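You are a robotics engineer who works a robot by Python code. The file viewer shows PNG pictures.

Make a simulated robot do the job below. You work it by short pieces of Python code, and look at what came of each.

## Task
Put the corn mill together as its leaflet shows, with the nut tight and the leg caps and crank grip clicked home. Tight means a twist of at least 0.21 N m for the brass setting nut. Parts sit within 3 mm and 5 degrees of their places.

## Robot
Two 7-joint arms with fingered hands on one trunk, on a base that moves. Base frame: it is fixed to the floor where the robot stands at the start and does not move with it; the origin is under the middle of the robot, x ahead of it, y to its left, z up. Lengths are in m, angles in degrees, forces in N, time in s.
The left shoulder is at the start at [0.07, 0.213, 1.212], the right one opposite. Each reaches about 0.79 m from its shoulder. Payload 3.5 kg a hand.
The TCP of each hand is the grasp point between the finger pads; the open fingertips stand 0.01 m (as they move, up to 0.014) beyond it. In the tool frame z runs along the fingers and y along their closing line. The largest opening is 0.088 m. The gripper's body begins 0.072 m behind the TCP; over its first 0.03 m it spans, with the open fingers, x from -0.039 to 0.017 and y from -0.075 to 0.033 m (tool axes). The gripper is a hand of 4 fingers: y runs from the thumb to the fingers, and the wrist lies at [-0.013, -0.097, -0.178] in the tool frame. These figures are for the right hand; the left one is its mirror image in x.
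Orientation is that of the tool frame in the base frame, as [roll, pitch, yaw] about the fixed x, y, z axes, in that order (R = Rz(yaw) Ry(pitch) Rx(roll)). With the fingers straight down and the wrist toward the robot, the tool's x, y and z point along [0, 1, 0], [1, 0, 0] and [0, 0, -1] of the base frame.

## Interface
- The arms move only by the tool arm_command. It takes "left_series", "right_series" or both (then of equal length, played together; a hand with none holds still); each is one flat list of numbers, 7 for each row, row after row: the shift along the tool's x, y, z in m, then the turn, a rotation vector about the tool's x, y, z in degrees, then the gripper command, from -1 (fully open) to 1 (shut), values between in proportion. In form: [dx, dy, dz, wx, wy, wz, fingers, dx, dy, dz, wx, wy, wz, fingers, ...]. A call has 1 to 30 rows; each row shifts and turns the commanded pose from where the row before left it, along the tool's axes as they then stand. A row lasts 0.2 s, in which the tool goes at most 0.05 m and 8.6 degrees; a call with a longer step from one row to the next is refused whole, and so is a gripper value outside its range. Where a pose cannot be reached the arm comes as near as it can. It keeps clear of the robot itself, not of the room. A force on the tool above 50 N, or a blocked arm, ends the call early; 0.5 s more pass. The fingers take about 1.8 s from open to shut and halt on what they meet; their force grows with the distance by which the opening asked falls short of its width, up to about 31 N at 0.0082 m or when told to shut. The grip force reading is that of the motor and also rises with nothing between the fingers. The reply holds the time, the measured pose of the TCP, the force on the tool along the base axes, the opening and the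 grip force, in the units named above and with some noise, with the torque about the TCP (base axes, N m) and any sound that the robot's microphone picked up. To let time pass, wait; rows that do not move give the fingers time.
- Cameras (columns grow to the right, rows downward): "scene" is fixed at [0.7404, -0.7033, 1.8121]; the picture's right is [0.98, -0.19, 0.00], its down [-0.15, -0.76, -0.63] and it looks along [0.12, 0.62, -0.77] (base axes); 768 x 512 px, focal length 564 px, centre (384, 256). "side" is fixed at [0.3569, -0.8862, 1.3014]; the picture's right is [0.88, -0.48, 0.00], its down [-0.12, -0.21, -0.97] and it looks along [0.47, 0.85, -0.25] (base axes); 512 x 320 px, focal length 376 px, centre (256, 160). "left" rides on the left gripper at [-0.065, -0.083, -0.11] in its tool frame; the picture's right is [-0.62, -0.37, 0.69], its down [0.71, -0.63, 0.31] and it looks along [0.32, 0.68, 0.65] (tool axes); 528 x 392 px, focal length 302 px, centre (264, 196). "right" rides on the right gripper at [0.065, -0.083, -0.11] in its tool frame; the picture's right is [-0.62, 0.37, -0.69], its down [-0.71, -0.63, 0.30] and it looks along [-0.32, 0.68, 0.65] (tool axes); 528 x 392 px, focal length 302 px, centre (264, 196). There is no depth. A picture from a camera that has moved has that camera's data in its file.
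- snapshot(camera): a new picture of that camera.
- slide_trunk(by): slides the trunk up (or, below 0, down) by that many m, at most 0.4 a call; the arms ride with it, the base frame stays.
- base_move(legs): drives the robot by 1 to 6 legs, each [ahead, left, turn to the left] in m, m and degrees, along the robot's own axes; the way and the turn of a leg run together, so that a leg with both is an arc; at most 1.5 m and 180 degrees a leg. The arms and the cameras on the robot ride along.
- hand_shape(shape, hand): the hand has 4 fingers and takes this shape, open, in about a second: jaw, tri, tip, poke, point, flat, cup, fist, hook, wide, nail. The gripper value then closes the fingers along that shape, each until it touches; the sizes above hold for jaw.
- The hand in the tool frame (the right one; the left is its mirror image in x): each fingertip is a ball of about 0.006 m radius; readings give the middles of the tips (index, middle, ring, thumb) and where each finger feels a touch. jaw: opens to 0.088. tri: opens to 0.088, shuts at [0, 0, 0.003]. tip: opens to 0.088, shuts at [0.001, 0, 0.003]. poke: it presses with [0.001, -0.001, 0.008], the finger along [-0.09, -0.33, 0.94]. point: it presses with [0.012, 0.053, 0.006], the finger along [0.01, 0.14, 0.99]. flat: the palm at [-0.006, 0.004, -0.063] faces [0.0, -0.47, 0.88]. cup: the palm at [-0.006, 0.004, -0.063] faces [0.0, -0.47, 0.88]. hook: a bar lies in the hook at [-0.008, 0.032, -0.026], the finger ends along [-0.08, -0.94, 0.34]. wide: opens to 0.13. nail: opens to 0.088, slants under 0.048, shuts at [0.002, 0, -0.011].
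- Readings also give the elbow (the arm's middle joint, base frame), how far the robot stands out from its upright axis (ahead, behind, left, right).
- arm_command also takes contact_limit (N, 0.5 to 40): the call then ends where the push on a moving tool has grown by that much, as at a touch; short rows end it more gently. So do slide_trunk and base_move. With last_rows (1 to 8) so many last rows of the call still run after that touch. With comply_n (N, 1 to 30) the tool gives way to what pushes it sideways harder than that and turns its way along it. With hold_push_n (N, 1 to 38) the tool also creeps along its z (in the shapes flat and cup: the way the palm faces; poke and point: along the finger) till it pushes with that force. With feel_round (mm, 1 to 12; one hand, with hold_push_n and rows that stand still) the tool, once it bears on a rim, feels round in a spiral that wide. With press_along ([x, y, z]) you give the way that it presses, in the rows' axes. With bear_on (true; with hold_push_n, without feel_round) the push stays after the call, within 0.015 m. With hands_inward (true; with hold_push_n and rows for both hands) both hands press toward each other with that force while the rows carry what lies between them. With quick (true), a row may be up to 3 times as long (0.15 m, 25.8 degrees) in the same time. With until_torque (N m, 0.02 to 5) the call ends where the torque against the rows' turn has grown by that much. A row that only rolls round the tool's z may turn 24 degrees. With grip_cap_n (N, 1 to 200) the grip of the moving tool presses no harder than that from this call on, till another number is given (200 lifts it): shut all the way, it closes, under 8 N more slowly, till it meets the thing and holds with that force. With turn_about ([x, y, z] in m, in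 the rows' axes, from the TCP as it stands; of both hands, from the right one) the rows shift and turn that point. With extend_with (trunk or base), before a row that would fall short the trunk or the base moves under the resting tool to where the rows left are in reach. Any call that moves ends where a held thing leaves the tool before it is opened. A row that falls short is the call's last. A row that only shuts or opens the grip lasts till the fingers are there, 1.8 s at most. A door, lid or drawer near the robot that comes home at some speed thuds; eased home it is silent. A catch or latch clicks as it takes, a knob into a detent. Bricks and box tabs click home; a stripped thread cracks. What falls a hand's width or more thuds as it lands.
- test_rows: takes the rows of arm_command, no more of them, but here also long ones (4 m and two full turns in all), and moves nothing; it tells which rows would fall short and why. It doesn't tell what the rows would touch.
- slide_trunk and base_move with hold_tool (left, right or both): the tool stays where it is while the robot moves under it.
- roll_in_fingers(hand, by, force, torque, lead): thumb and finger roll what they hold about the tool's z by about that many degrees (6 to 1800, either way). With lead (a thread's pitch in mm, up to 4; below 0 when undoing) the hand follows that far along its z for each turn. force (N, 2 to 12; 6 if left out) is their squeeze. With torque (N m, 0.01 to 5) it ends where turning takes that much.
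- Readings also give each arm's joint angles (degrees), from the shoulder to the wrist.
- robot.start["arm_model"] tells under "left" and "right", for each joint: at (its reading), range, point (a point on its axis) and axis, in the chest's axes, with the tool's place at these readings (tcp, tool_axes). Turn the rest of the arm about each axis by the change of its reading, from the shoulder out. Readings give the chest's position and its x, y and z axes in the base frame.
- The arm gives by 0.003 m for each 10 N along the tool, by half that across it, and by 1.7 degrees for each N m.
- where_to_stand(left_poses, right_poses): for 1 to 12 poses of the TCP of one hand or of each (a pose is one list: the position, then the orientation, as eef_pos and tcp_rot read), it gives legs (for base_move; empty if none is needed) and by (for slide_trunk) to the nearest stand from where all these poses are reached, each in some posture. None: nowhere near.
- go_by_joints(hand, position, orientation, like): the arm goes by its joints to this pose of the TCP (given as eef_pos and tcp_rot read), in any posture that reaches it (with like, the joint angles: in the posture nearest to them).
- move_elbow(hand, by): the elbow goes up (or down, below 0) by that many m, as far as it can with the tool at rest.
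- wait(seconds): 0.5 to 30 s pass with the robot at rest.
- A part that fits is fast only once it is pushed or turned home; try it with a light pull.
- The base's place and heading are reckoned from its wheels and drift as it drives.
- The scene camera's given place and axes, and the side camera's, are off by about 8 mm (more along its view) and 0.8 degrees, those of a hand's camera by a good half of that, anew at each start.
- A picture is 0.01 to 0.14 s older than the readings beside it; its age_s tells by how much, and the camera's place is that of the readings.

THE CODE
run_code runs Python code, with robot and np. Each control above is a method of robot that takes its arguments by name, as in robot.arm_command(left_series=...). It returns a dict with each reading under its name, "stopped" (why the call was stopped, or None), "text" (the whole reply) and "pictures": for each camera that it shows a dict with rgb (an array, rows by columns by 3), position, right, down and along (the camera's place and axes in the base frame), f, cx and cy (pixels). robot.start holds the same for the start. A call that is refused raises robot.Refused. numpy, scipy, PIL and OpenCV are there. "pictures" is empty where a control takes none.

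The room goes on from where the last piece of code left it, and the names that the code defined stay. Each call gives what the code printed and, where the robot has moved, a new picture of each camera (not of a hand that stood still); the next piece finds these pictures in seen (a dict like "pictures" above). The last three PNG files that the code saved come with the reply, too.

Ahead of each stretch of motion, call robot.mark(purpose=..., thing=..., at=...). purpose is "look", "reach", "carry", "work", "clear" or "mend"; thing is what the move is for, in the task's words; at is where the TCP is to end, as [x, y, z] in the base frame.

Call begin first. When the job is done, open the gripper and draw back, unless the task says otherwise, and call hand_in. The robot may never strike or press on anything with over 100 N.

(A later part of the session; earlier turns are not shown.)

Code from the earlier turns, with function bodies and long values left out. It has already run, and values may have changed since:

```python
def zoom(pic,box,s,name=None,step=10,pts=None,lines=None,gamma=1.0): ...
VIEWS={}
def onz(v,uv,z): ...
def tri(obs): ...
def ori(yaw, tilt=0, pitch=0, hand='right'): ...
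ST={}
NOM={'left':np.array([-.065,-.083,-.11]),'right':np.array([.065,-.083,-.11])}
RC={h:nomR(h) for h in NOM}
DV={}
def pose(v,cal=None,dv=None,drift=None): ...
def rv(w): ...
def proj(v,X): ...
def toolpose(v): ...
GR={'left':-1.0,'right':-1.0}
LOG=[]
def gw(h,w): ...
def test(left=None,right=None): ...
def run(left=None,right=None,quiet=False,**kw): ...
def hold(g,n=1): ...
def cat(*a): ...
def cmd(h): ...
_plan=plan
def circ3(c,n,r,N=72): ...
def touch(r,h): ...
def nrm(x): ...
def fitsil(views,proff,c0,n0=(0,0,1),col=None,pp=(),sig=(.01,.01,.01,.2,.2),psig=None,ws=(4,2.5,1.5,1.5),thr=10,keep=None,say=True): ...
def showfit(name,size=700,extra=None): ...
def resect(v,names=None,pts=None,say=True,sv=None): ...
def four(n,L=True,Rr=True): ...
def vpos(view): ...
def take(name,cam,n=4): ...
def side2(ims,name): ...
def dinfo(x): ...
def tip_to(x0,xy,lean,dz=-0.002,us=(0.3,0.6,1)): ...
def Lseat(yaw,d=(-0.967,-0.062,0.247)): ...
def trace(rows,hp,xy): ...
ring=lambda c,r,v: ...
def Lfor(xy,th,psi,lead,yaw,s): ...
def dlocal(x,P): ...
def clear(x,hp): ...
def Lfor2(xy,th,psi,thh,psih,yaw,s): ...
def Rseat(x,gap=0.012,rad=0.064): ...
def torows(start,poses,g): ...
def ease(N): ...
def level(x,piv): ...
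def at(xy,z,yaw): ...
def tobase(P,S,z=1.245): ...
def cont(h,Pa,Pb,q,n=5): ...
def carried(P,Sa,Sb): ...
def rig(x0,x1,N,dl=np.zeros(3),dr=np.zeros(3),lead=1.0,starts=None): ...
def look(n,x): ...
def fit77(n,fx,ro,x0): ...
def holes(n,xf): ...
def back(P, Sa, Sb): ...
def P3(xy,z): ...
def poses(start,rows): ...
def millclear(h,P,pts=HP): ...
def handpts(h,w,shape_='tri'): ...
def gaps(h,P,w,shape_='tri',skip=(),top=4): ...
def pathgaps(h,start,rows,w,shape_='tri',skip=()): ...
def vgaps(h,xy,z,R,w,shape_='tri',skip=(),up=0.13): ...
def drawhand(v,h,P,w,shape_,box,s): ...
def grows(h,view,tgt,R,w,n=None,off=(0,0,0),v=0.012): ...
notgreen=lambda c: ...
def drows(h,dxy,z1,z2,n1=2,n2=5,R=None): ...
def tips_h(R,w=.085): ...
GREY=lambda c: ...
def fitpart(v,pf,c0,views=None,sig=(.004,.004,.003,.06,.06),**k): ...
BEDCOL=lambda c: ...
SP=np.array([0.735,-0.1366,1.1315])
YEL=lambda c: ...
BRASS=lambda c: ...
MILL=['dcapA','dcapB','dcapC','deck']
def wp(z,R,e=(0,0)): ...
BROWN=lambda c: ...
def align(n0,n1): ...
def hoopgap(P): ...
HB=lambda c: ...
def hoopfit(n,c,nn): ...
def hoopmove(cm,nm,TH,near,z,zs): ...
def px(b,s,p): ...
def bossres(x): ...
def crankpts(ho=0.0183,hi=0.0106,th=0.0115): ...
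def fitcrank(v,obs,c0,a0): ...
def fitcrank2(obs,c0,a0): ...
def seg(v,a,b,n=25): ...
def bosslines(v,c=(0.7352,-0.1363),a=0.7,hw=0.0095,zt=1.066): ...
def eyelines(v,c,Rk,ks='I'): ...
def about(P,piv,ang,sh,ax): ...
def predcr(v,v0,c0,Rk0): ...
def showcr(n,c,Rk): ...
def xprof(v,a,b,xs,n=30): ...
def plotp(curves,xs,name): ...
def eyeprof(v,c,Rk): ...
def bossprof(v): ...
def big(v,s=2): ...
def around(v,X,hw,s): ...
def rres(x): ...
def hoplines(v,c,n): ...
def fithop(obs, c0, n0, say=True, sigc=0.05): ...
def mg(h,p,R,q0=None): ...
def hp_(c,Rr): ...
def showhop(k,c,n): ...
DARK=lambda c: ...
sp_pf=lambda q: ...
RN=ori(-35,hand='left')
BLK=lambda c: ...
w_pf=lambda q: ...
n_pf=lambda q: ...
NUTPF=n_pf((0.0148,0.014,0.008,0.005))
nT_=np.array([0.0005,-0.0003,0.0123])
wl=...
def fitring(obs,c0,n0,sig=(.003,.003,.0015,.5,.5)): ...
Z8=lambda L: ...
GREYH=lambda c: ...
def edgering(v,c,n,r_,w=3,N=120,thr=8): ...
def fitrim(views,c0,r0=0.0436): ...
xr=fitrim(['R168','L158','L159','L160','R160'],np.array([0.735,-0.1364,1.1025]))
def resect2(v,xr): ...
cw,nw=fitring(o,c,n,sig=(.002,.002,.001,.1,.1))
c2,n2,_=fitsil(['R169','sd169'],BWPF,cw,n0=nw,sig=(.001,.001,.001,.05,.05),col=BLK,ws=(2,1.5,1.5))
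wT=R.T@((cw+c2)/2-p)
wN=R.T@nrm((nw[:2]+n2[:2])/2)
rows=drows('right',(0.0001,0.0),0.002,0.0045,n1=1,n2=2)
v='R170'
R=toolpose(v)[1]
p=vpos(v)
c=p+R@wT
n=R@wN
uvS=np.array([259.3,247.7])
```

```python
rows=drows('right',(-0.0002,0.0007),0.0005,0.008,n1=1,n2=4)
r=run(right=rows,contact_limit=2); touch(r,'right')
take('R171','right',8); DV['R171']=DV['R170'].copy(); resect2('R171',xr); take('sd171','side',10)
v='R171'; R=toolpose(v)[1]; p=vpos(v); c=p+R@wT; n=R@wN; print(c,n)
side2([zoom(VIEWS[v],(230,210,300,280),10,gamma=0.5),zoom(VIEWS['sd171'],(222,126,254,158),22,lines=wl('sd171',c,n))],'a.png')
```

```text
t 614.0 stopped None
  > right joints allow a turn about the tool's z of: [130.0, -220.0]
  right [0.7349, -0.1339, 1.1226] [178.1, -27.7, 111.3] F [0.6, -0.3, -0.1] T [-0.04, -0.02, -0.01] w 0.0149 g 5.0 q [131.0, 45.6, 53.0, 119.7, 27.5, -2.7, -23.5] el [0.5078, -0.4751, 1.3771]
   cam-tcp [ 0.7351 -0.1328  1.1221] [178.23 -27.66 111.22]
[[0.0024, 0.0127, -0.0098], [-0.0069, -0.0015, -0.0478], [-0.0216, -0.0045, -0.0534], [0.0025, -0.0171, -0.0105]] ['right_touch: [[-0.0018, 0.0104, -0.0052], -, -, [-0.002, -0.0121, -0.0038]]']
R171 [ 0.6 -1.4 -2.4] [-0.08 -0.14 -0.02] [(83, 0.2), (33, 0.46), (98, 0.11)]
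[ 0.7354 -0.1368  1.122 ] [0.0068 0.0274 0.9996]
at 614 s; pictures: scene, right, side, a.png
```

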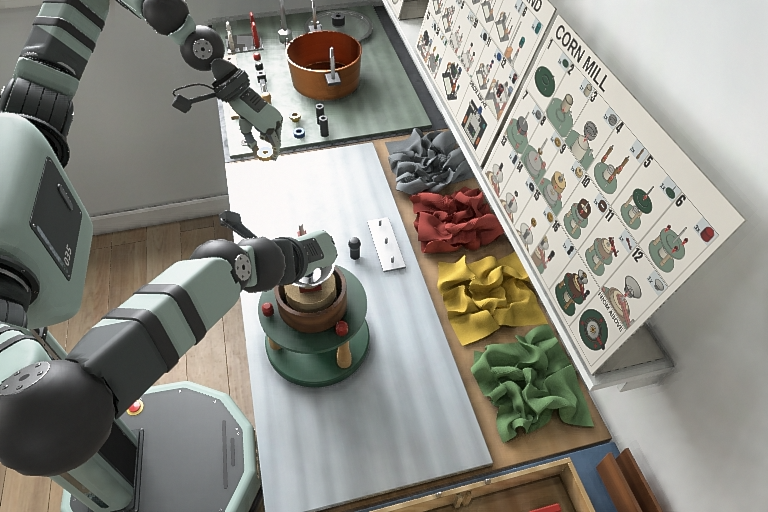

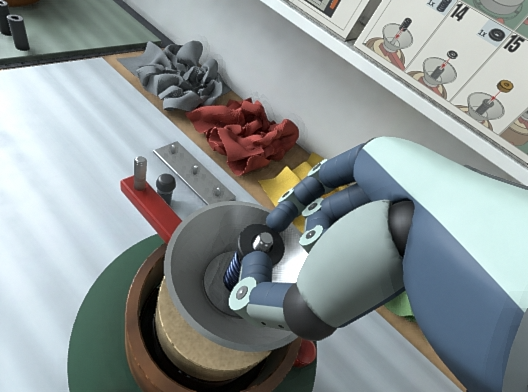

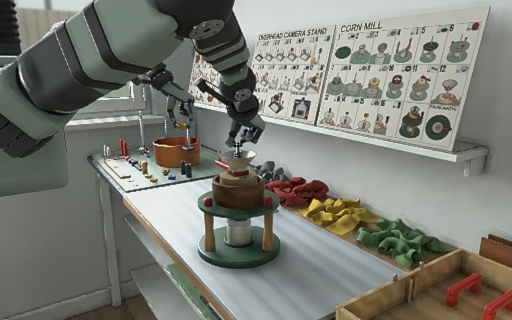

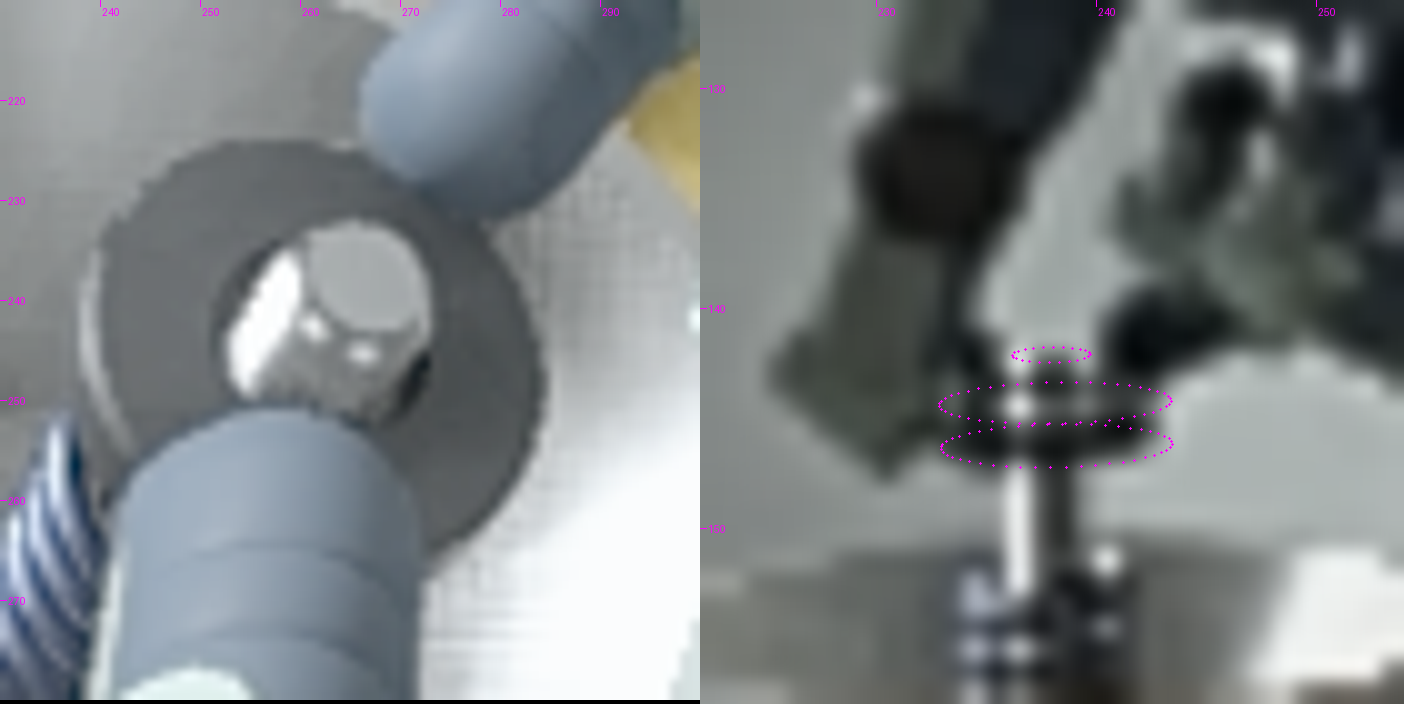

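```python
d=-0.0007*cmd('right')[1][:,1]
rows=drows('right',(d[0],d[1]),0.002,0.0135,n1=1,n2=4)
r=run(right=rows,contact_limit=2); touch(r,'right')
take('R172','right',4); DV['R172']=DV['R171'].copy(); resect2('R172',xr); take('sd172','side',6)
v='R172'; R=toolpose(v)[1]; p=vpos(v); c=p+R@wT; n=R@wN; print(c,n)
side2([zoom(VIEWS[v],(220,200,310,290),7.7,gamma=0.6),zoom(VIEWS['sd172'],(220,128,258,164),19,lines=wl('sd172',c,n))],'a.png')
```

```text
t 615.9 stopped stopped in row 5 (right hand): the force on the tool changed by as much as was asked; the commanded pose now lies on the row's line, as far along as the tool got
  > right joints allow a turn about the tool's z of: [130.0, -220.0]
  > stopped in row 5 (right hand): the force on the tool changed by as much as was asked; the commanded pose now lies on the row's line, as far along as the tool got
  right [0.7357, -0.1349, 1.1113] [178.2, -27.7, 111.4] F [1.0, 0.1, -0.4] T [-0.02, 0.03, 0.03] w 0.0149 g 5.3 q [129.6, 45.6, 52.2, 120.0, 26.4, -1.3, -24.5] el [0.5105, -0.4764, 1.3737]
   cam-tcp [ 0.7347 -0.1327  1.1101] [178.31 -27.68 111.14]
[[0.0024, 0.0127, -0.0098], [-0.0069, -0.0015, -0.0478], [-0.0216, -0.0045, -0.0534], [0.0022, -0.016, -0.0107]] ['right_touch: [[-0.0014, 0.01, -0.0051], -, -, [-0.0016, -0.0126, -0.0052]]']
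R172 [ 0.6 -1.3 -2.4] [-0.13 -0.18 -0.01] [(83, 0.26), (24, 0.27), (107, 0.11)]
[ 0.735  -0.1366  1.11  ] [0.0081 0.0277 0.9996]
at 616 s; pictures: scene, right, left, side, a.png
```

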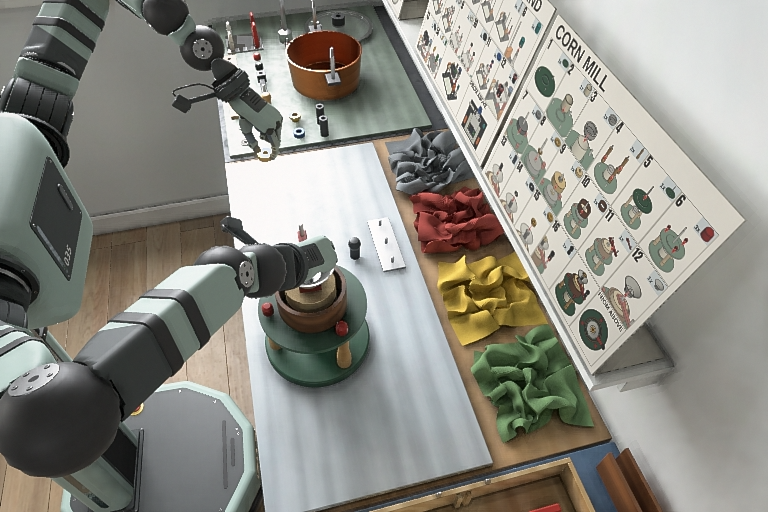

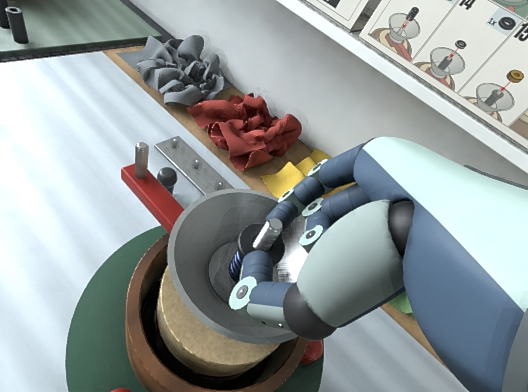

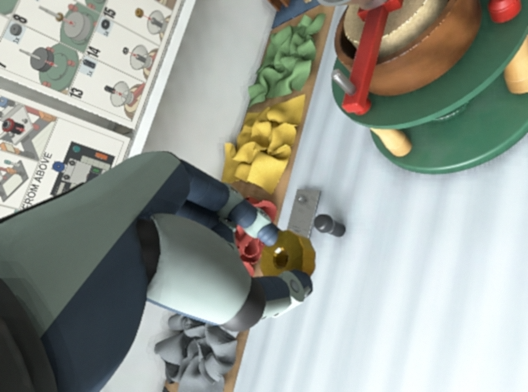

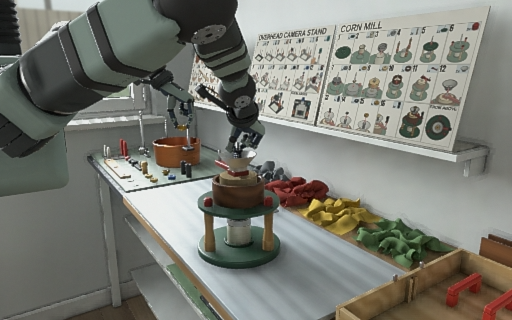

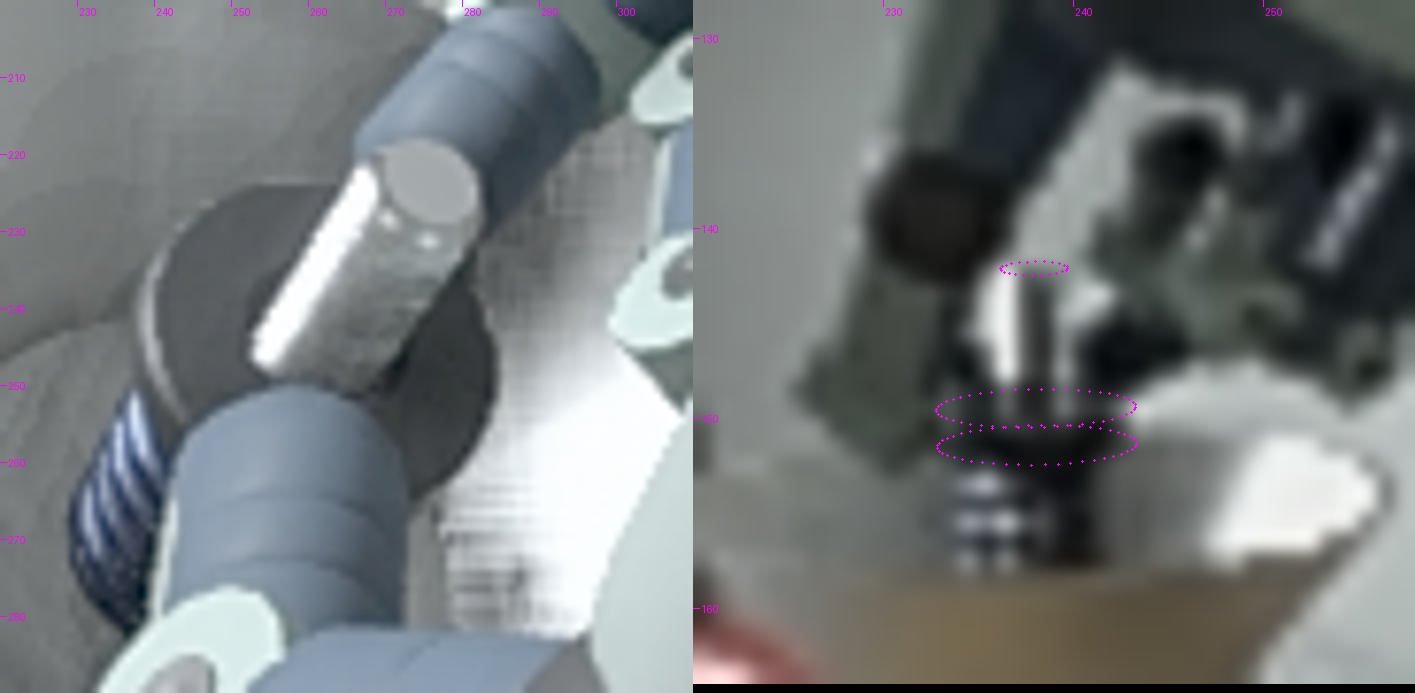

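```python
take('L173','left',3)
side2([zoom(VIEWS['L167'],(220,190,340,310),5.5),zoom(VIEWS['L173'],(220,190,340,310),5.5)],'a.png')
for e in LOG[-7:]: print(e['t'],e['left_width'],e['left_finger_force'],e['left_fingertips'],e.get('left_touch'))
p,R=toolpose('L173'); cn,nn=fitpart('L173',NUTPF,p+R@nT_,sig=(.003,.003,.003,.3,.3),col=BRASS); showfit('b.png',600)
```

```text
603.0 0.0235 8.4 [[0.0002, 0.0176, 0.0031], [0.0074, -0.0027, -0.0483], [0.0207, -0.0066, -0.0522], [-0.0012, -0.0197, 0.0016]] [[0.0011, 0.0132, 0.003], None, None, [-0.0005, -0.015, 0.0019]]
605.2 0.0234 7.7 [[0.0002, 0.0176, 0.0031], [0.0072, -0.0018, -0.0492], [0.0203, -0.0041, -0.055], [-0.0012, -0.0197, 0.0016]] [[0.0004, 0.0125, 0.0023], None, None, [0.0009, -0.0153, 0.0018]]
609.3 0.0224 8.0 [[-0.0001, 0.0157, 0.0028], [0.0072, -0.0018, -0.0492], [0.0203, -0.0041, -0.055], [-0.0012, -0.0197, 0.0016]] [[0.0, 0.0137, 0.0026], None, None, [0.0008, -0.0152, 0.0019]]
611.6 0.0224 8.5 [[-0.0001, 0.0157, 0.0028], [0.0072, -0.0018, -0.0492], [0.0203, -0.0041, -0.055], [-0.0012, -0.0197, 0.0016]] [[-0.0005, 0.0129, 0.0025], None, None, [0.0, -0.0153, 0.0015]]
612.7 0.0224 8.0 [[-0.0001, 0.0157, 0.0028], [0.0072, -0.0018, -0.0492], [0.0203, -0.0041, -0.055], [-0.0012, -0.0197, 0.0016]] [[0.0, 0.0129, 0.0033], None, None, [0.0001, -0.0151, 0.0019]]
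614.0 0.0224 7.8 [[-0.0001, 0.0157, 0.0028], [0.0072, -0.0018, -0.0492], [0.0203, -0.0041, -0.055], [-0.0012, -0.0197, 0.0016]] [[0.0, 0.0133, 0.0031], None, None, [-0.0003, -0.015, 0.0023]]
615.9 0.02 8.0 [[0.0002, 0.0139, 0.003], [0.0072, -0.0018, -0.0492], [0.0203, -0.0041, -0.055], [-0.0007, -0.0153, 0.0019]] [[0.0004, 0.0132, 0.0033], None, None, [0.0002, -0.0141, 0.0015]]
c [0.6903 0.111  1.1266] lean [-0.76  2.1 ] pp [] +- [2.13 0.59 1.73 4.01 2.96]
    {'L173': (61, 0.29)}
   in tool [ 0.0003 -0.0006  0.0137] [ 0.0207 -0.035  -0.9992]
at 616 s; pictures: a.png, b.png
```

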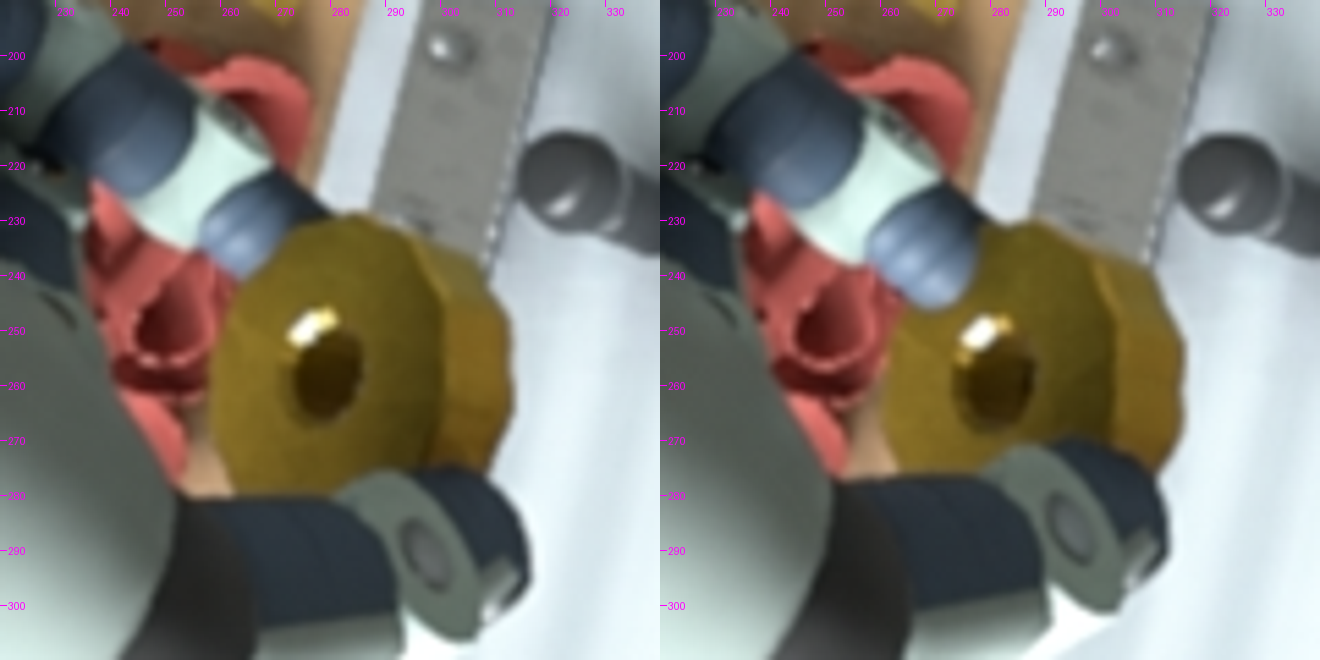

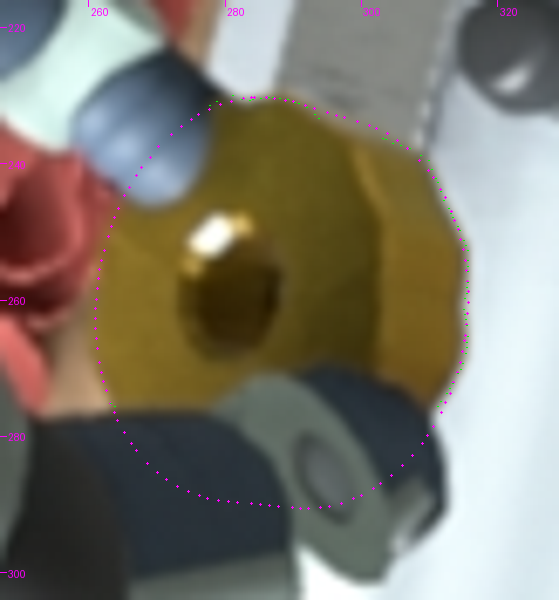

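```python
nT_=np.array([0.0003,-0.0005,0.0135])
pr,Rr=cmd('right'); pl,Rl=cmd('left')
def campix(h,p,R,X):
    Rc_=R@RC[h]; t=p+R@NOM[h]; Y=(np.array(X)-t)@Rc_; return np.round(np.array([264+302*Y[0]/Y[2],196+302*Y[1]/Y[2]])),round(Y[2],3)
print(campix('right',pr,Rr,SP))
for yaw,tl_,pt_ in ((21,28,0),(40,20,10),(55,15,20),(70,5,25)):
    for P_ in ((0.745,-0.29,1.13),(0.73,-0.29,1.10)):
        Rq=ori(yaw,tl_,pt_); print(yaw,tl_,pt_,P_,campix('right',np.array(P_),Rq,SP),campix('right',np.array(P_),Rq,[0.7345,-0.036,1.11]),round(mg('right',np.array(P_),Rq,np.array(ST['right_joint angles']))[0]))
for e in LOG:
    if 225<e['t']<330 and e.get('left_wrist_force') and (e['left_wrist_force'][2]<-1.2 or e['right_wrist_force'][2]<-1.2): print(e['t'],e['left_wrist_force'],e['right_wrist_force'],e['left_eef_pos'])
for e in LOG:
    if 360<e['t']<430 and e['right_wrist_force'][2]<-1.2: print(e['t'],e['right_wrist_force'])
```

```text
(array([273., 235.]), np.float64(0.136))
21 28 0 (0.745, -0.29, 1.13) (array([73., 75.]), np.float64(0.183)) (array([ 7., 24.]), np.float64(0.225)) 36
21 28 0 (0.73, -0.29, 1.1) (array([93., 23.]), np.float64(0.171)) (array([ 19., -21.]), np.float64(0.213)) 32
40 20 10 (0.745, -0.29, 1.13) (array([150.,  66.]), np.float64(0.212)) (array([112.,  22.]), np.float64(0.27)) 39
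40 20 10 (0.73, -0.29, 1.1) (array([184.,  32.]), np.float64(0.204)) (array([138.,  -6.]), np.float64(0.262)) 35
55 15 20 (0.745, -0.29, 1.13) (array([191.,  92.]), np.float64(0.242)) (array([166.,  63.]), np.float64(0.316)) 43
55 15 20 (0.73, -0.29, 1.1) (array([227.,  70.]), np.float64(0.238)) (array([193.,  46.]), np.float64(0.312)) 40
70 5 25 (0.745, -0.29, 1.13) (array([221., 111.]), np.float64(0.261)) (array([202.,  87.]), np.float64(0.344)) 46
70 5 25 (0.73, -0.29, 1.1) (array([258.,  98.]), np.float64(0.259)) (array([230.,  78.]), np.float64(0.343)) 43
235.0 [0.1, -0.4, -5.3] [0.0, -0.1, -0.1] [0.8443, 0.3081, 1.0261]
251.3 [1.3, -0.2, -5.8] [-0.6, 0.8, 0.0] [0.8466, 0.3029, 1.0013]
253.3 [0.4, -0.1, -7.2] [0.9, 0.0, 0.5] [0.8448, 0.3065, 1.019]
264.0 [-2.4, -0.5, -4.3] [-0.4, 0.5, 0.2] [0.8301, 0.2859, 0.9925]
267.1 [1.2, 0.9, -6.0] [0.3, 0.6, 0.0] [0.8589, 0.3093, 1.0059]
270.3 [0.0, 0.2, -4.3] [0.0, 0.2, 0.1] [0.8677, 0.3356, 1.0201]
273.9 [1.0, 1.2, -5.3] [-0.1, 0.2, -0.8] [0.8588, 0.3687, 1.026]
277.7 [0.5, 0.2, -5.5] [-0.7, -0.1, -0.7] [0.8581, 0.3687, 1.026]
281.9 [-1.3, 1.5, -2.1] [0.8, -2.1, -6.6] [0.85, 0.3039, 1.0953]
285.7 [-1.7, 4.0, -2.3] [0.9, -4.5, -7.0] [0.9024, 0.2592, 1.198]
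297.0 [2.1, 3.4, -1.4] [-2.9, -2.6, -7.3] [0.7324, -0.1803, 1.1533]
299.1 [0.9, 1.9, -0.8] [-0.9, -1.4, -4.6] [0.7303, -0.183, 1.1437]
300.8 [1.3, 2.7, 0.1] [-2.5, -3.2, -6.2] [0.7317, -0.1833, 1.1461]
302.8 [1.5, 2.2, 3.3] [-2.1, -3.1, -6.1] [0.7265, -0.1862, 1.1398]
304.4 [3.4, 3.3, -0.8] [-1.9, -3.0, -7.3] [0.727, -0.1856, 1.1409]
306.7 [1.9, 3.8, 1.8] [-3.4, -3.3, -5.2] [0.7227, -0.1856, 1.1226]
329.3 [0.6, 0.0, -1.4] [-1.2, 0.0, -1.2] [0.6555, -0.1406, 1.0315]
363.8 [0.2, -0.4, -4.2]
367.8 [-0.1, -0.3, -3.3]
406.9 [0.2, 0.2, -4.7]
413.5 [0.0, 0.4, -3.7]
422.2 [-0.4, 1.7, -2.4]
at 616 s; pictures: scene, side
```

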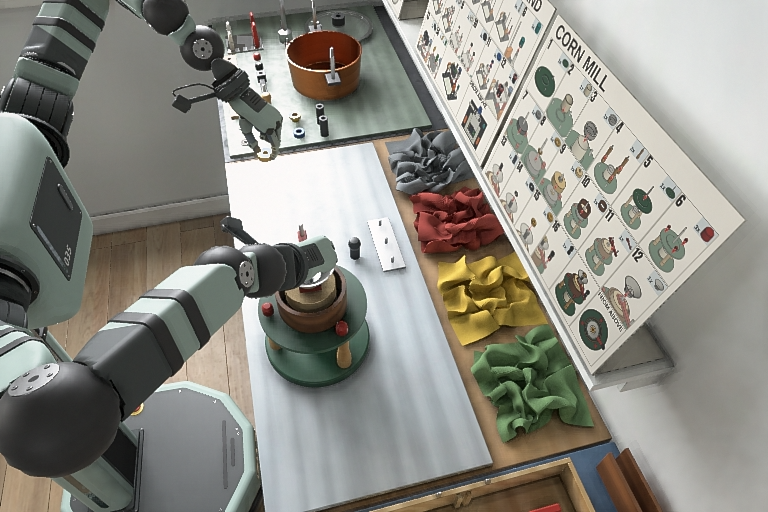

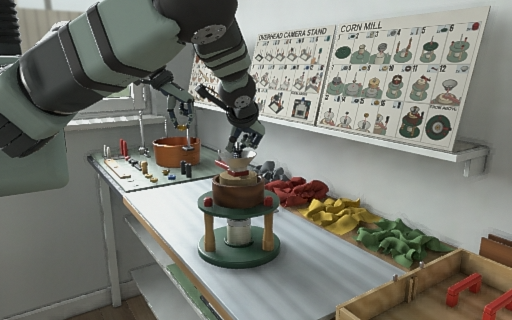

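```python
g=gw('right',0.036); GR['right']=g
Rq=ori(50,16,16); A=pr+[0,-0.004,0.014]; B=pr+[0.002,-0.04,0.04]
R_=cat(hold(g,2),_plan('right',[(A,Rr),(B,Rr),(np.array([0.745,-0.29,1.13]),Rq)],v=0.026,wv=6,start=(pr,Rr)))
hovN=P3([0.7352,-0.1363],1.1395)-RN@nT_
L_=cat(hold(1,3),_plan('left',[(np.array([0.725,-0.07,1.157]),RN),(hovN,RN)],n=len(R_)-3,start=(pl,Rl)))
t=test(L_,R_); print(len(R_),len(L_))
for i,P in enumerate(poses((pr,Rr),R_)[:6]): print(i,P[0],gaps('right',P,0.036,'nail',skip=('spr2',),top=2))
if t['text'].startswith('every') and len(L_)==len(R_):
    robot.mark(purpose='carry',thing='brass setting nut',at=[float(x) for x in hovN])
    r=run(left=L_,right=R_,grip_cap_n=5); touch(r,'left')
    four('174'); v='L174'; resect(v,MILL); resect2(v,xr); resect('R174',MILL); resect2('R174',xr); R=toolpose(v)[1]; p=vpos(v); c=p+R@nT_; n=-R[:,2]; print(c,n)
    SPT=np.array([0.735,-0.1363,1.130])
    def nl(v,c,n): return [proj(v,circ3(c,n,0.008,36)),proj(v,circ3(c+0.005*n,n,0.0148,48)),proj(v,circ3(c+0.014*n,n,0.0148,48)),proj(v,circ3(SPT,[0,0,1],0.004,24))]
    def shown(k,c,n):
        q=proj('R'+k,SPT).astype(int)
        side2([zoom(VIEWS['L'+k],(245,215,355,325),6,lines=nl('L'+k,c,n)),zoom(VIEWS['R'+k],(q[0]-35,q[1]-40,q[0]+35,q[1]+30),9.4,lines=nl('R'+k,c,n))],'a.png')
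        side2([zoom(VIEWS['sc'+k],(285,230,325,280),14,lines=nl('sc'+k,c,n)),zoom(VIEWS['sd'+k],(218,120,258,165),15.5,lines=nl('sd'+k,c,n))],'b.png')
    shown('174',c,n)
```

```text
TEST every row is in reach
left fingertips at the last pose, as now bent (base frame): [[0.746, -0.145, 1.15], [0.738, -0.13, 1.202], [0.745, -0.118, 1.208], [0.723, -0.128, 1.151]]
right fingertips at the last pose, as now bent (base frame): [[0.752, -0.283, 1.143], [0.751, -0.314, 1.171], [0.761, -0.325, 1.173], [0.734, -0.305, 1.136]]
12 12
0 [ 0.7341 -0.1335  1.1119] [(-1, 'hopr'), (5, 'spindle')]
1 [ 0.7341 -0.1335  1.1119] [(-1, 'hopr'), (5, 'spindle')]
2 [ 0.7341 -0.1355  1.1208] [(7, 'hopr'), (9, 'spindle')]
3 [ 0.7343 -0.145   1.1359] [(10, 'spindle'), (23, 'hopr')]
4 [ 0.7357 -0.1675  1.1509] [(25, 'spindle'), (38, 'hopr')]
5 [ 0.737  -0.1879  1.1518] [(39, 'spindle'), (41, 'hopr')]
t 620.5 stopped None
  > left joints allow a turn about the tool's z of: [140.0, -50.0]
  > right joints allow a turn about the tool's z of: [290.0, -180.0]
  left [0.7359, -0.1353, 1.1531] [-179.9, 0.0, 55.1] F [-0.5, -0.2, -0.4] T [-0.02, 0.01, 0.01] w 0.0195 g 5.1 q [132.9, 8.4, 68.1, 101.6, 47.8, -5.6, -24.5] el [0.553, 0.1645, 1.4382]
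   cam-tcp [ 0.7356 -0.1355  1.1522] [-179.76   -0.01   55.05]
t 620.5 stopped None
  > left joints allow a turn about the tool's z of: [140.0, -50.0]
  > right joints allow a turn about the tool's z of: [290.0, -180.0]
  right [0.7444, -0.2925, 1.1294] [163.4, -15.6, 144.5] F [-0.4, -1.2, -0.7] T [-0.01, -0.02, -0.01] w 0.0372 g 0.0 q [137.4, 66.4, 40.0, 104.6, 22.9, -36.4, -77.6] el [0.434, -0.544, 1.3308]
   cam-tcp [ 0.7451 -0.2906  1.128 ] [163.37 -15.41 144.39]
[[-0.0004, 0.014, 0.0028], [0.0078, -0.002, -0.0478], [0.0203, -0.0041, -0.055], [-0.0002, -0.0176, 0.0021]] ['left_touch: [[-0.0004, 0.0127, 0.0031], -, -, [-0.0004, -0.0153, 0.0022]]']
L174 dv [ 1.7 -1.3 -1.5] [-0.09 -0.09  0.02] {'dcapA': (11, 0.27), 'dcapB': (33, 0.22), 'dcapC': (19, 0.44), 'deck': (75, 0.15)}
L174 [ 2.1 -1.5 -2. ] [-0.05 -0.04 -0.03] [(87, 0.18), (13, 0.15), (32, 0.16), (19, 0.3), (75, 0.18)]
R174 dv [-0.   0.2 -1.4] [-0.09 -0.02  0.05] {'dcapB': (73, 0.18), 'dcapC': (64, 0.3), 'deck': (72, 0.26)}
R174 [-0.2  0.3 -1.4] [-0.09 -0.07  0.06] [(85, 0.51), (71, 0.24), (63, 0.35), (74, 0.18)]
[ 0.7374 -0.1364  1.1367] [ 0.0034 -0.0026  1.    ]
at 621 s; pictures: scene, right, left, side, a.png, b.png
```

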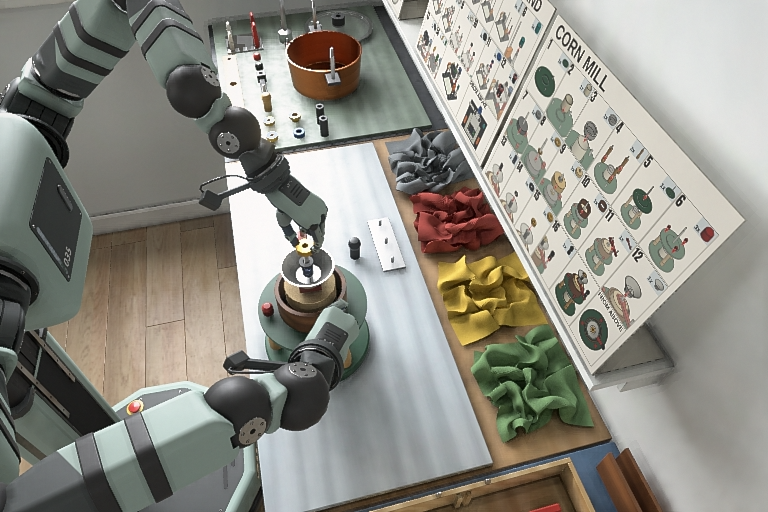

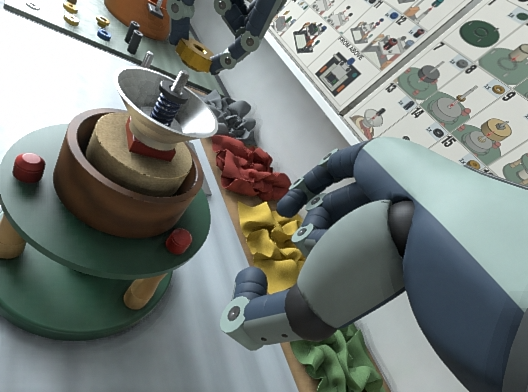

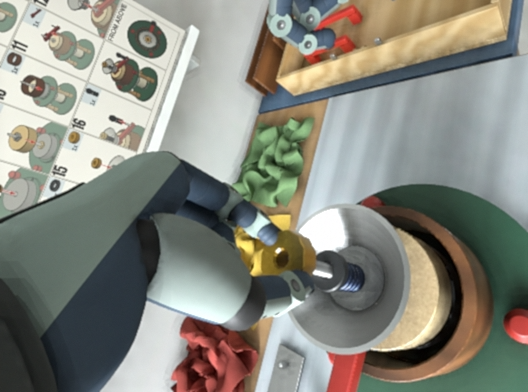

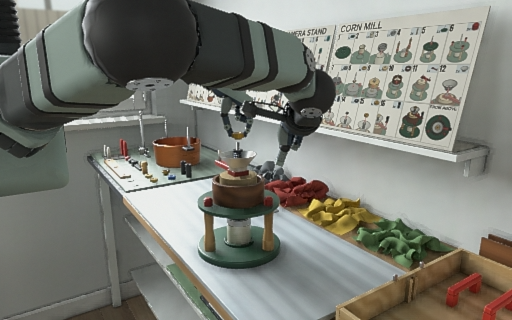

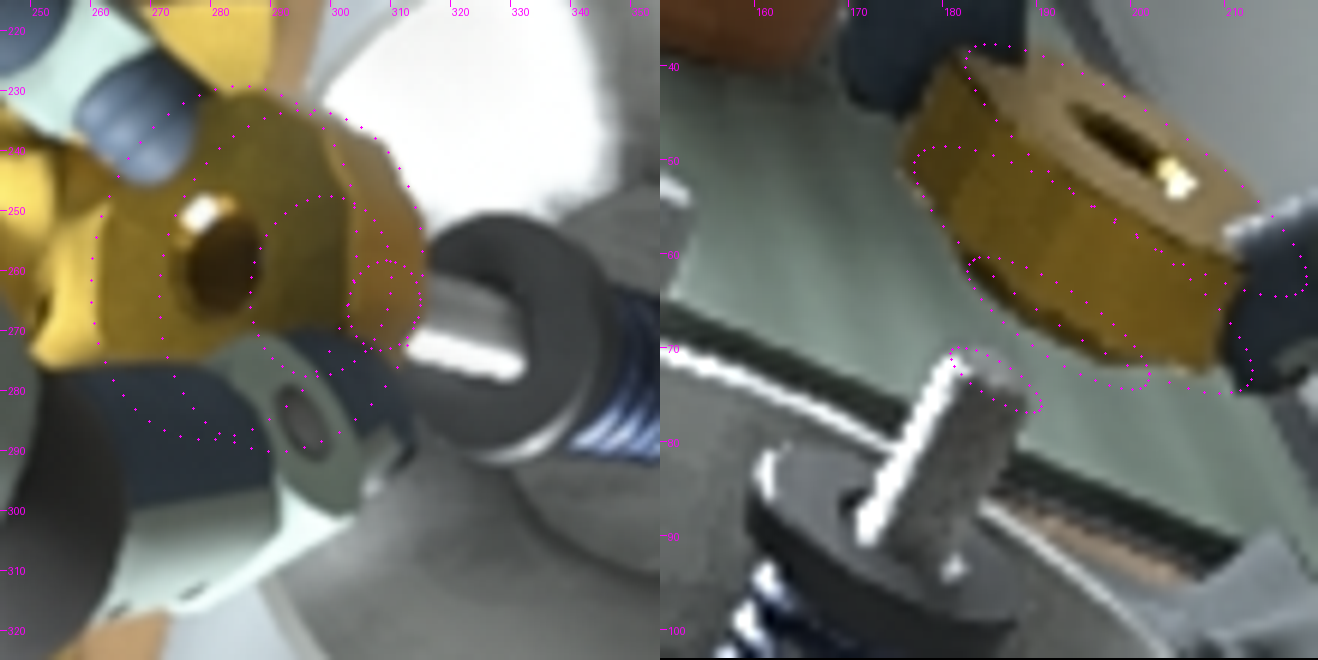

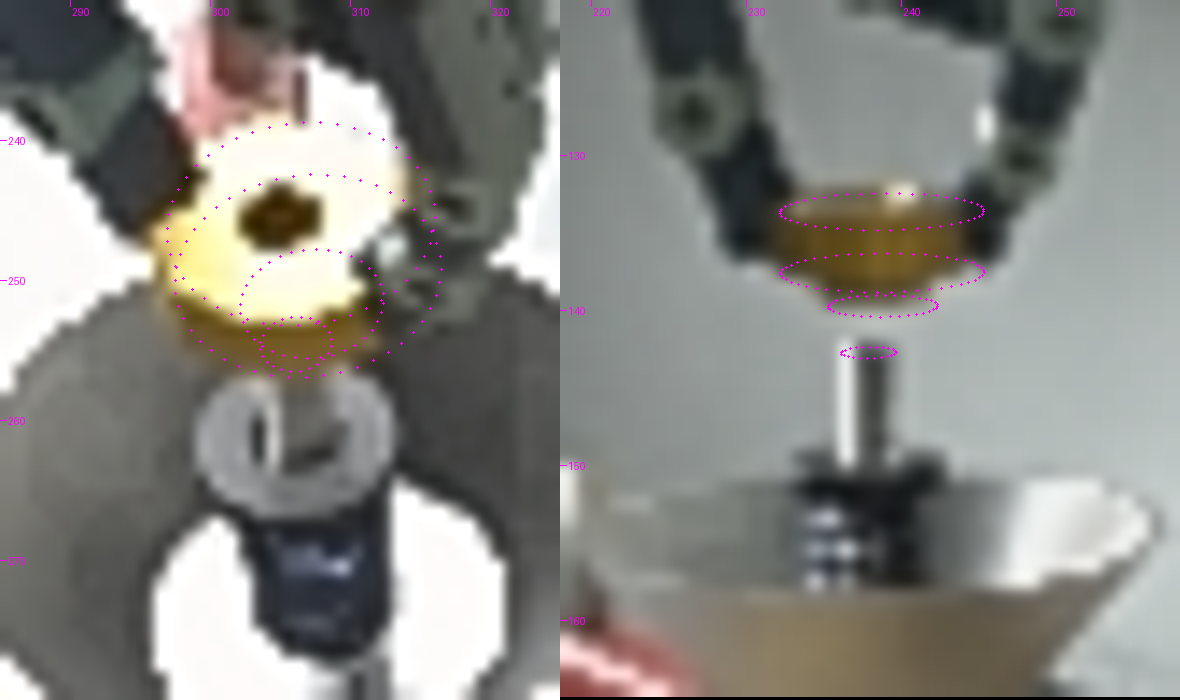

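```python
q=proj('R174',SPT).astype(int); bR=(q[0]-35,q[1]-40)
H_=tri([('L174',px((245,215),6,(219,258))),('R174',px(bR,9.4,(1131-660,149))),('sc174',px((285,230),14,(281,216)))]); print('hole top',H_)
BR2=lambda c:BRASS(c)
c2,n2,pp=fitsil(['L174','R174','sd174','sc174'],lambda q:n_pf((0.0147,q[0],0.008,q[1])),H_-[0,0,0.014],pp=(0.014,0.004),psig=[.001,.002],sig=(.002,.002,.002,.1,.1),col=BRASS,ws=(2.5,1.5,1.5)); showfit('a.png',350)
print('top',c2+pp[0]*n2)
print('spindle tip',onz('R174',px(bR,9.4,(992-660,370)),1.130), tri([('R174',px(bR,9.4,(992-660,370))),('R172',px((220,200),7.7,(428,180))),('L153',px((180,160),3.5,(658,619))),('sc154',px((272,215),7.7,(261,303)))]))
```

```text
hole top [ 0.7356 -0.1365  1.1521]
c [ 0.7359 -0.1358  1.1378] lean [0.81 0.59] pp [0.0139 0.0046] +- [0.33 0.46 0.21 1.51 2.12]
    {'L174': (36, 0.38), 'R174': (57, 0.17), 'sd174': (28, 0.23), 'sc174': (18, 0.54)}
top [ 0.7361 -0.1357  1.1516]
spindle tip [ 0.7349 -0.1347  1.13  ] [ 0.7347 -0.1362  1.1306]
at 621 s; pictures: a.png
```

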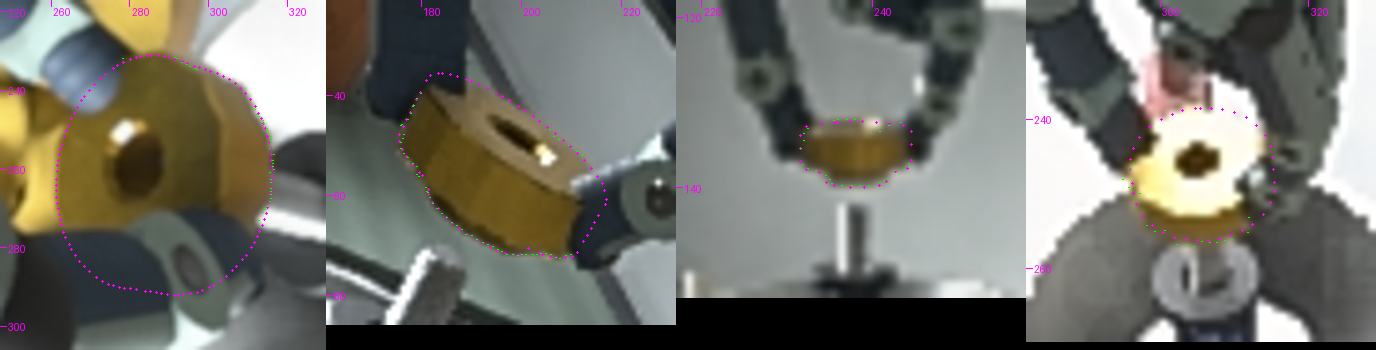

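```python
nT_=R.T@(np.array([0.7357,-0.1362,1.138])-p)
rows=drows('left',(-0.0008,0.0),0.003,0.011,n1=2,n2=5)
robot.mark(purpose='carry',thing='brass setting nut',at=[0.735,-0.136,1.143])
r=run(left=rows,contact_limit=2.5); touch(r,'left')
four('175'); v='L175'; resect(v,MILL); resect2(v,xr); DV['R175']=DV['R174'].copy(); resect2('R175',xr); R=toolpose(v)[1]; p=vpos(v); c=p+R@nT_; n=-R[:,2]; print(c,n)
c2,n2,pp=fitsil(['L175','R175','sd175','sc175'],NUTPF,c,sig=(.002,.002,.002,.1,.1),col=BRASS,ws=(2.5,1.5,1.5))
shown('175',c2,n2)
```

```text
t 622.3 stopped None
  > left joints allow a turn about the tool's z of: [140.0, -50.0]
  left [0.7339, -0.1364, 1.1417] [-179.9, -0.2, 55.0] F [-0.3, 0.2, 0.3] T [-0.02, 0.0, 0.01] w 0.0191 g 4.3 q [132.0, 8.0, 67.5, 102.4, 47.2, -3.9, -24.1] el [0.5552, 0.1617, 1.4331]
   cam-tcp [ 0.736  -0.1373  1.1425] [-179.85   -0.02   55.01]
[[-0.0004, 0.0139, 0.0036], [0.0078, -0.002, -0.0478], [0.0203, -0.0041, -0.055], [-0.0001, -0.0166, 0.0016]] ['left_touch: [[-0.0005, 0.013, 0.0028], -, -, [-0.0001, -0.0141, 0.0023]]']
L175 dv [ 0.3 -0.3 -1.8] [0.03 0.03 0.08] {'dcapB': (35, 0.37), 'dcapC': (21, 0.39), 'deck': (77, 0.08)}
L175 [ 0.5 -0.5 -3.1] [0.02 0.03 0.  ] [(87, 0.16), (9, 0.17), (37, 0.14), (21, 0.24), (80, 0.12)]
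R175 [-0.2  0.4 -1.4] [-0.09 -0.07  0.07] [(84, 0.54), (68, 0.26), (54, 0.35), (77, 0.23)]
[ 0.7345 -0.1371  1.1272] [ 0.002  -0.0018  1.    ]
c [ 0.7348 -0.1367  1.1264] lean [-0.2 -2. ] pp [] +- [0.28 0.24 0.16 1.08 0.8 ]
    {'L175': (33, 0.34), 'R175': (61, 0.16), 'sd175': (25, 0.31), 'sc175': (15, 0.3)}
at 622 s; pictures: scene, left, side, a.png, b.png
```

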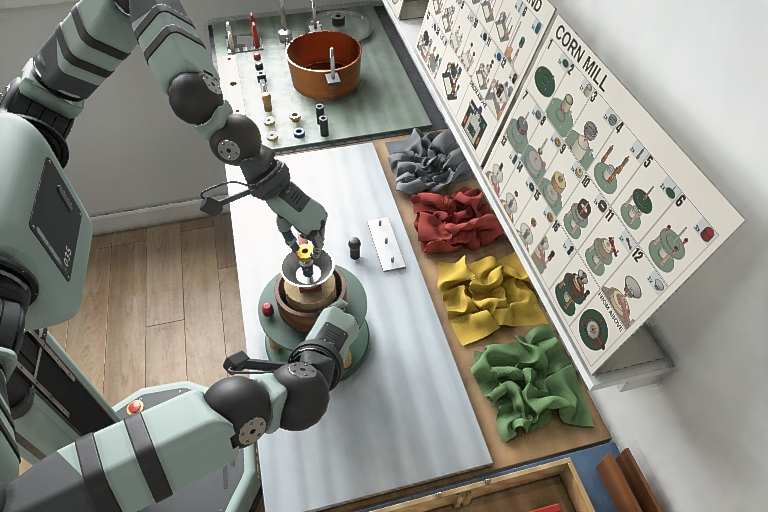

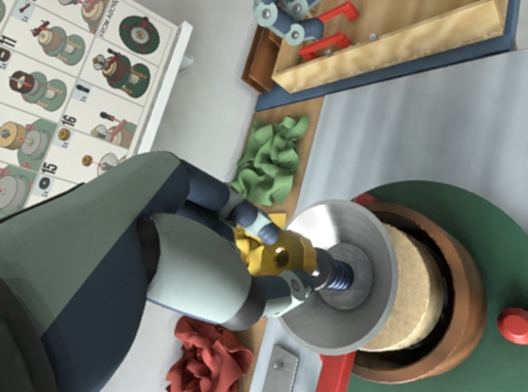

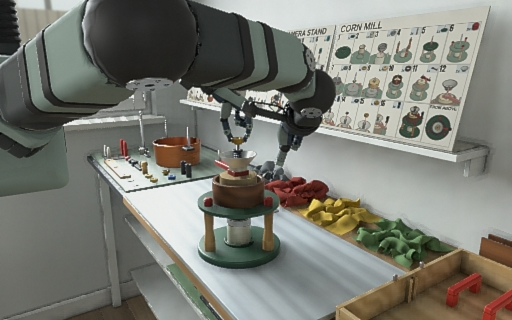

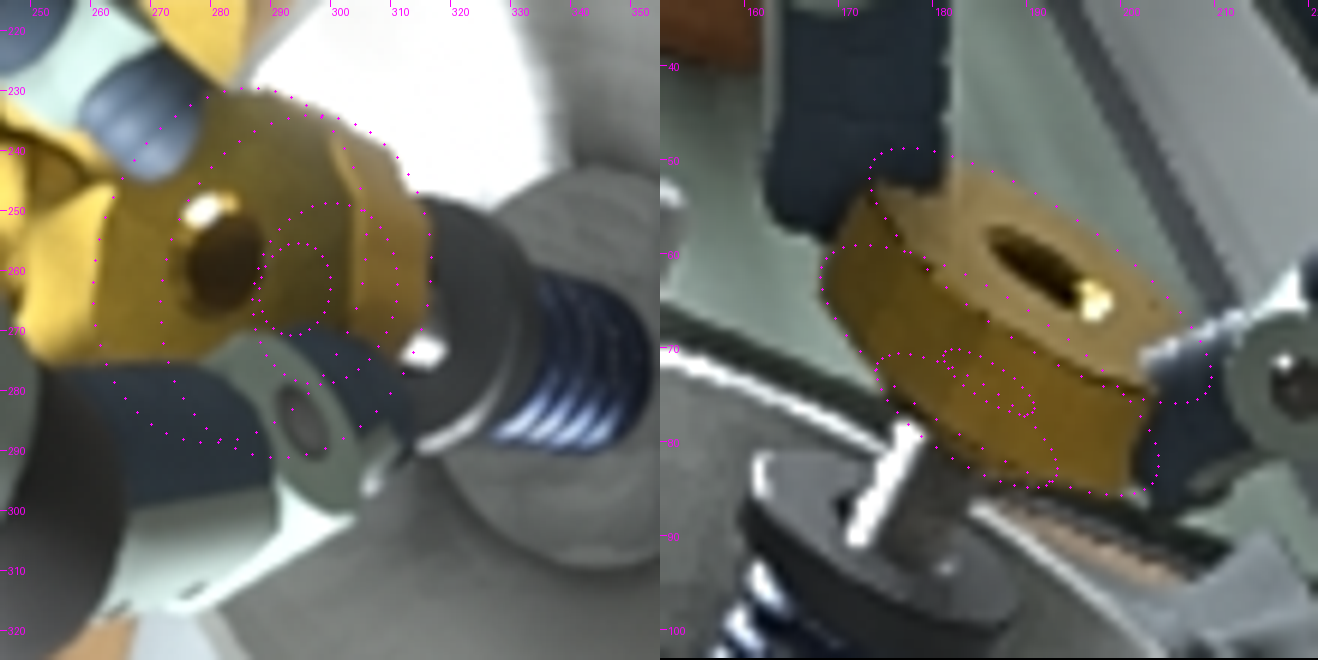

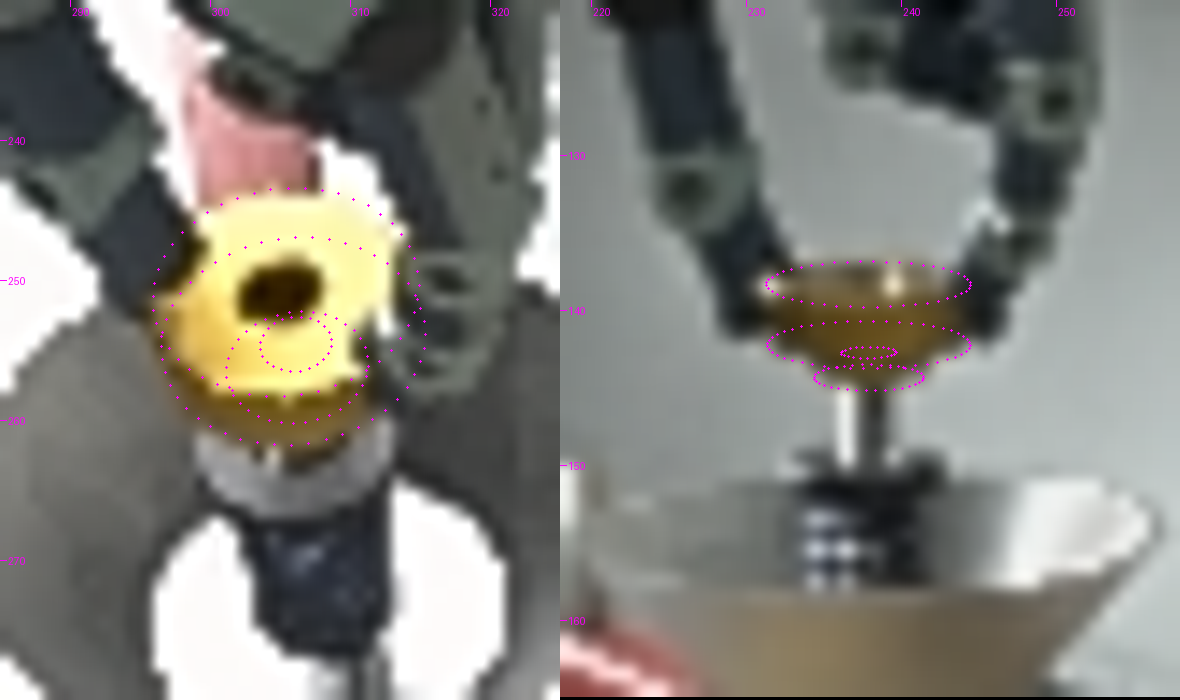

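```python
nT_=R.T@(c2-p)
rows=drows('left',(0,0.0002),0.001,0.007,n1=1,n2=6)
r=run(left=rows,contact_limit=2); touch(r,'left')
def nutstate(k,c0=None):
    global c2,n2
    four(k); v='L'+k; resect(v,MILL,say=False); resect2(v,xr); DV['R'+k]=DV['R174'].copy(); resect2('R'+k,xr); R=toolpose(v)[1]; p=vpos(v); c=p+R@nT_ if c0 is None else c0; print('tcp',p,'pred',c)
    c2,n2,pp=fitsil([v,'R'+k,'sd'+k,'sc'+k],NUTPF,c,sig=(.002,.002,.003,.1,.1),col=BRASS,ws=(3,2,1.5,1.5)); print('in tool',R.T@(c2-p))
    shown(k,c2,n2)
nutstate('176')
```

```text
t 624.1 stopped None
  > left joints allow a turn about the tool's z of: [140.0, -50.0]
  left [0.7359, -0.1367, 1.1354] [-179.9, -0.1, 55.0] F [-1.4, 0.0, -0.1] T [-0.04, 0.04, 0.0] w 0.019 g 5.1 q [131.2, 8.0, 67.0, 102.8, 46.7, -2.8, -24.0] el [0.5594, 0.1593, 1.4278]
   cam-tcp [ 0.735  -0.137   1.1339] [-179.72   -0.03   55.1 ]
[[-0.0004, 0.0139, 0.0036], [0.0078, -0.002, -0.0478], [0.0203, -0.0041, -0.055], [-0.0001, -0.016, 0.0024]] ['left_touch: [[-0.0014, 0.0131, 0.0032], -, -, [-0.0011, -0.0145, 0.0018]]']
L176 [ 1.6 -0.1 -2.4] [-0.05 -0.05  0.05] [(87, 0.19), (41, 0.23), (20, 0.08), (80, 0.17)]
R176 [-0.3  0.5 -1.8] [-0.06 -0.1   0.07] [(69, 0.66), (70, 0.17), (56, 0.43), (78, 0.29)]
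tcp [ 0.7366 -0.1372  1.1315] pred [ 0.7349 -0.1359  1.1185]
c [ 0.7348 -0.1364  1.1184] lean [ 0.44 -0.77] pp [] +- [0.28 0.39 0.21 1.02 0.84]
    {'L176': (34, 0.21), 'R176': (57, 0.13), 'sd176': (22, 0.28), 'sc176': (20, 0.51)}
in tool [-0.0004 -0.0019  0.0131]
at 624 s; pictures: scene, left, side, a.png, b.png
```

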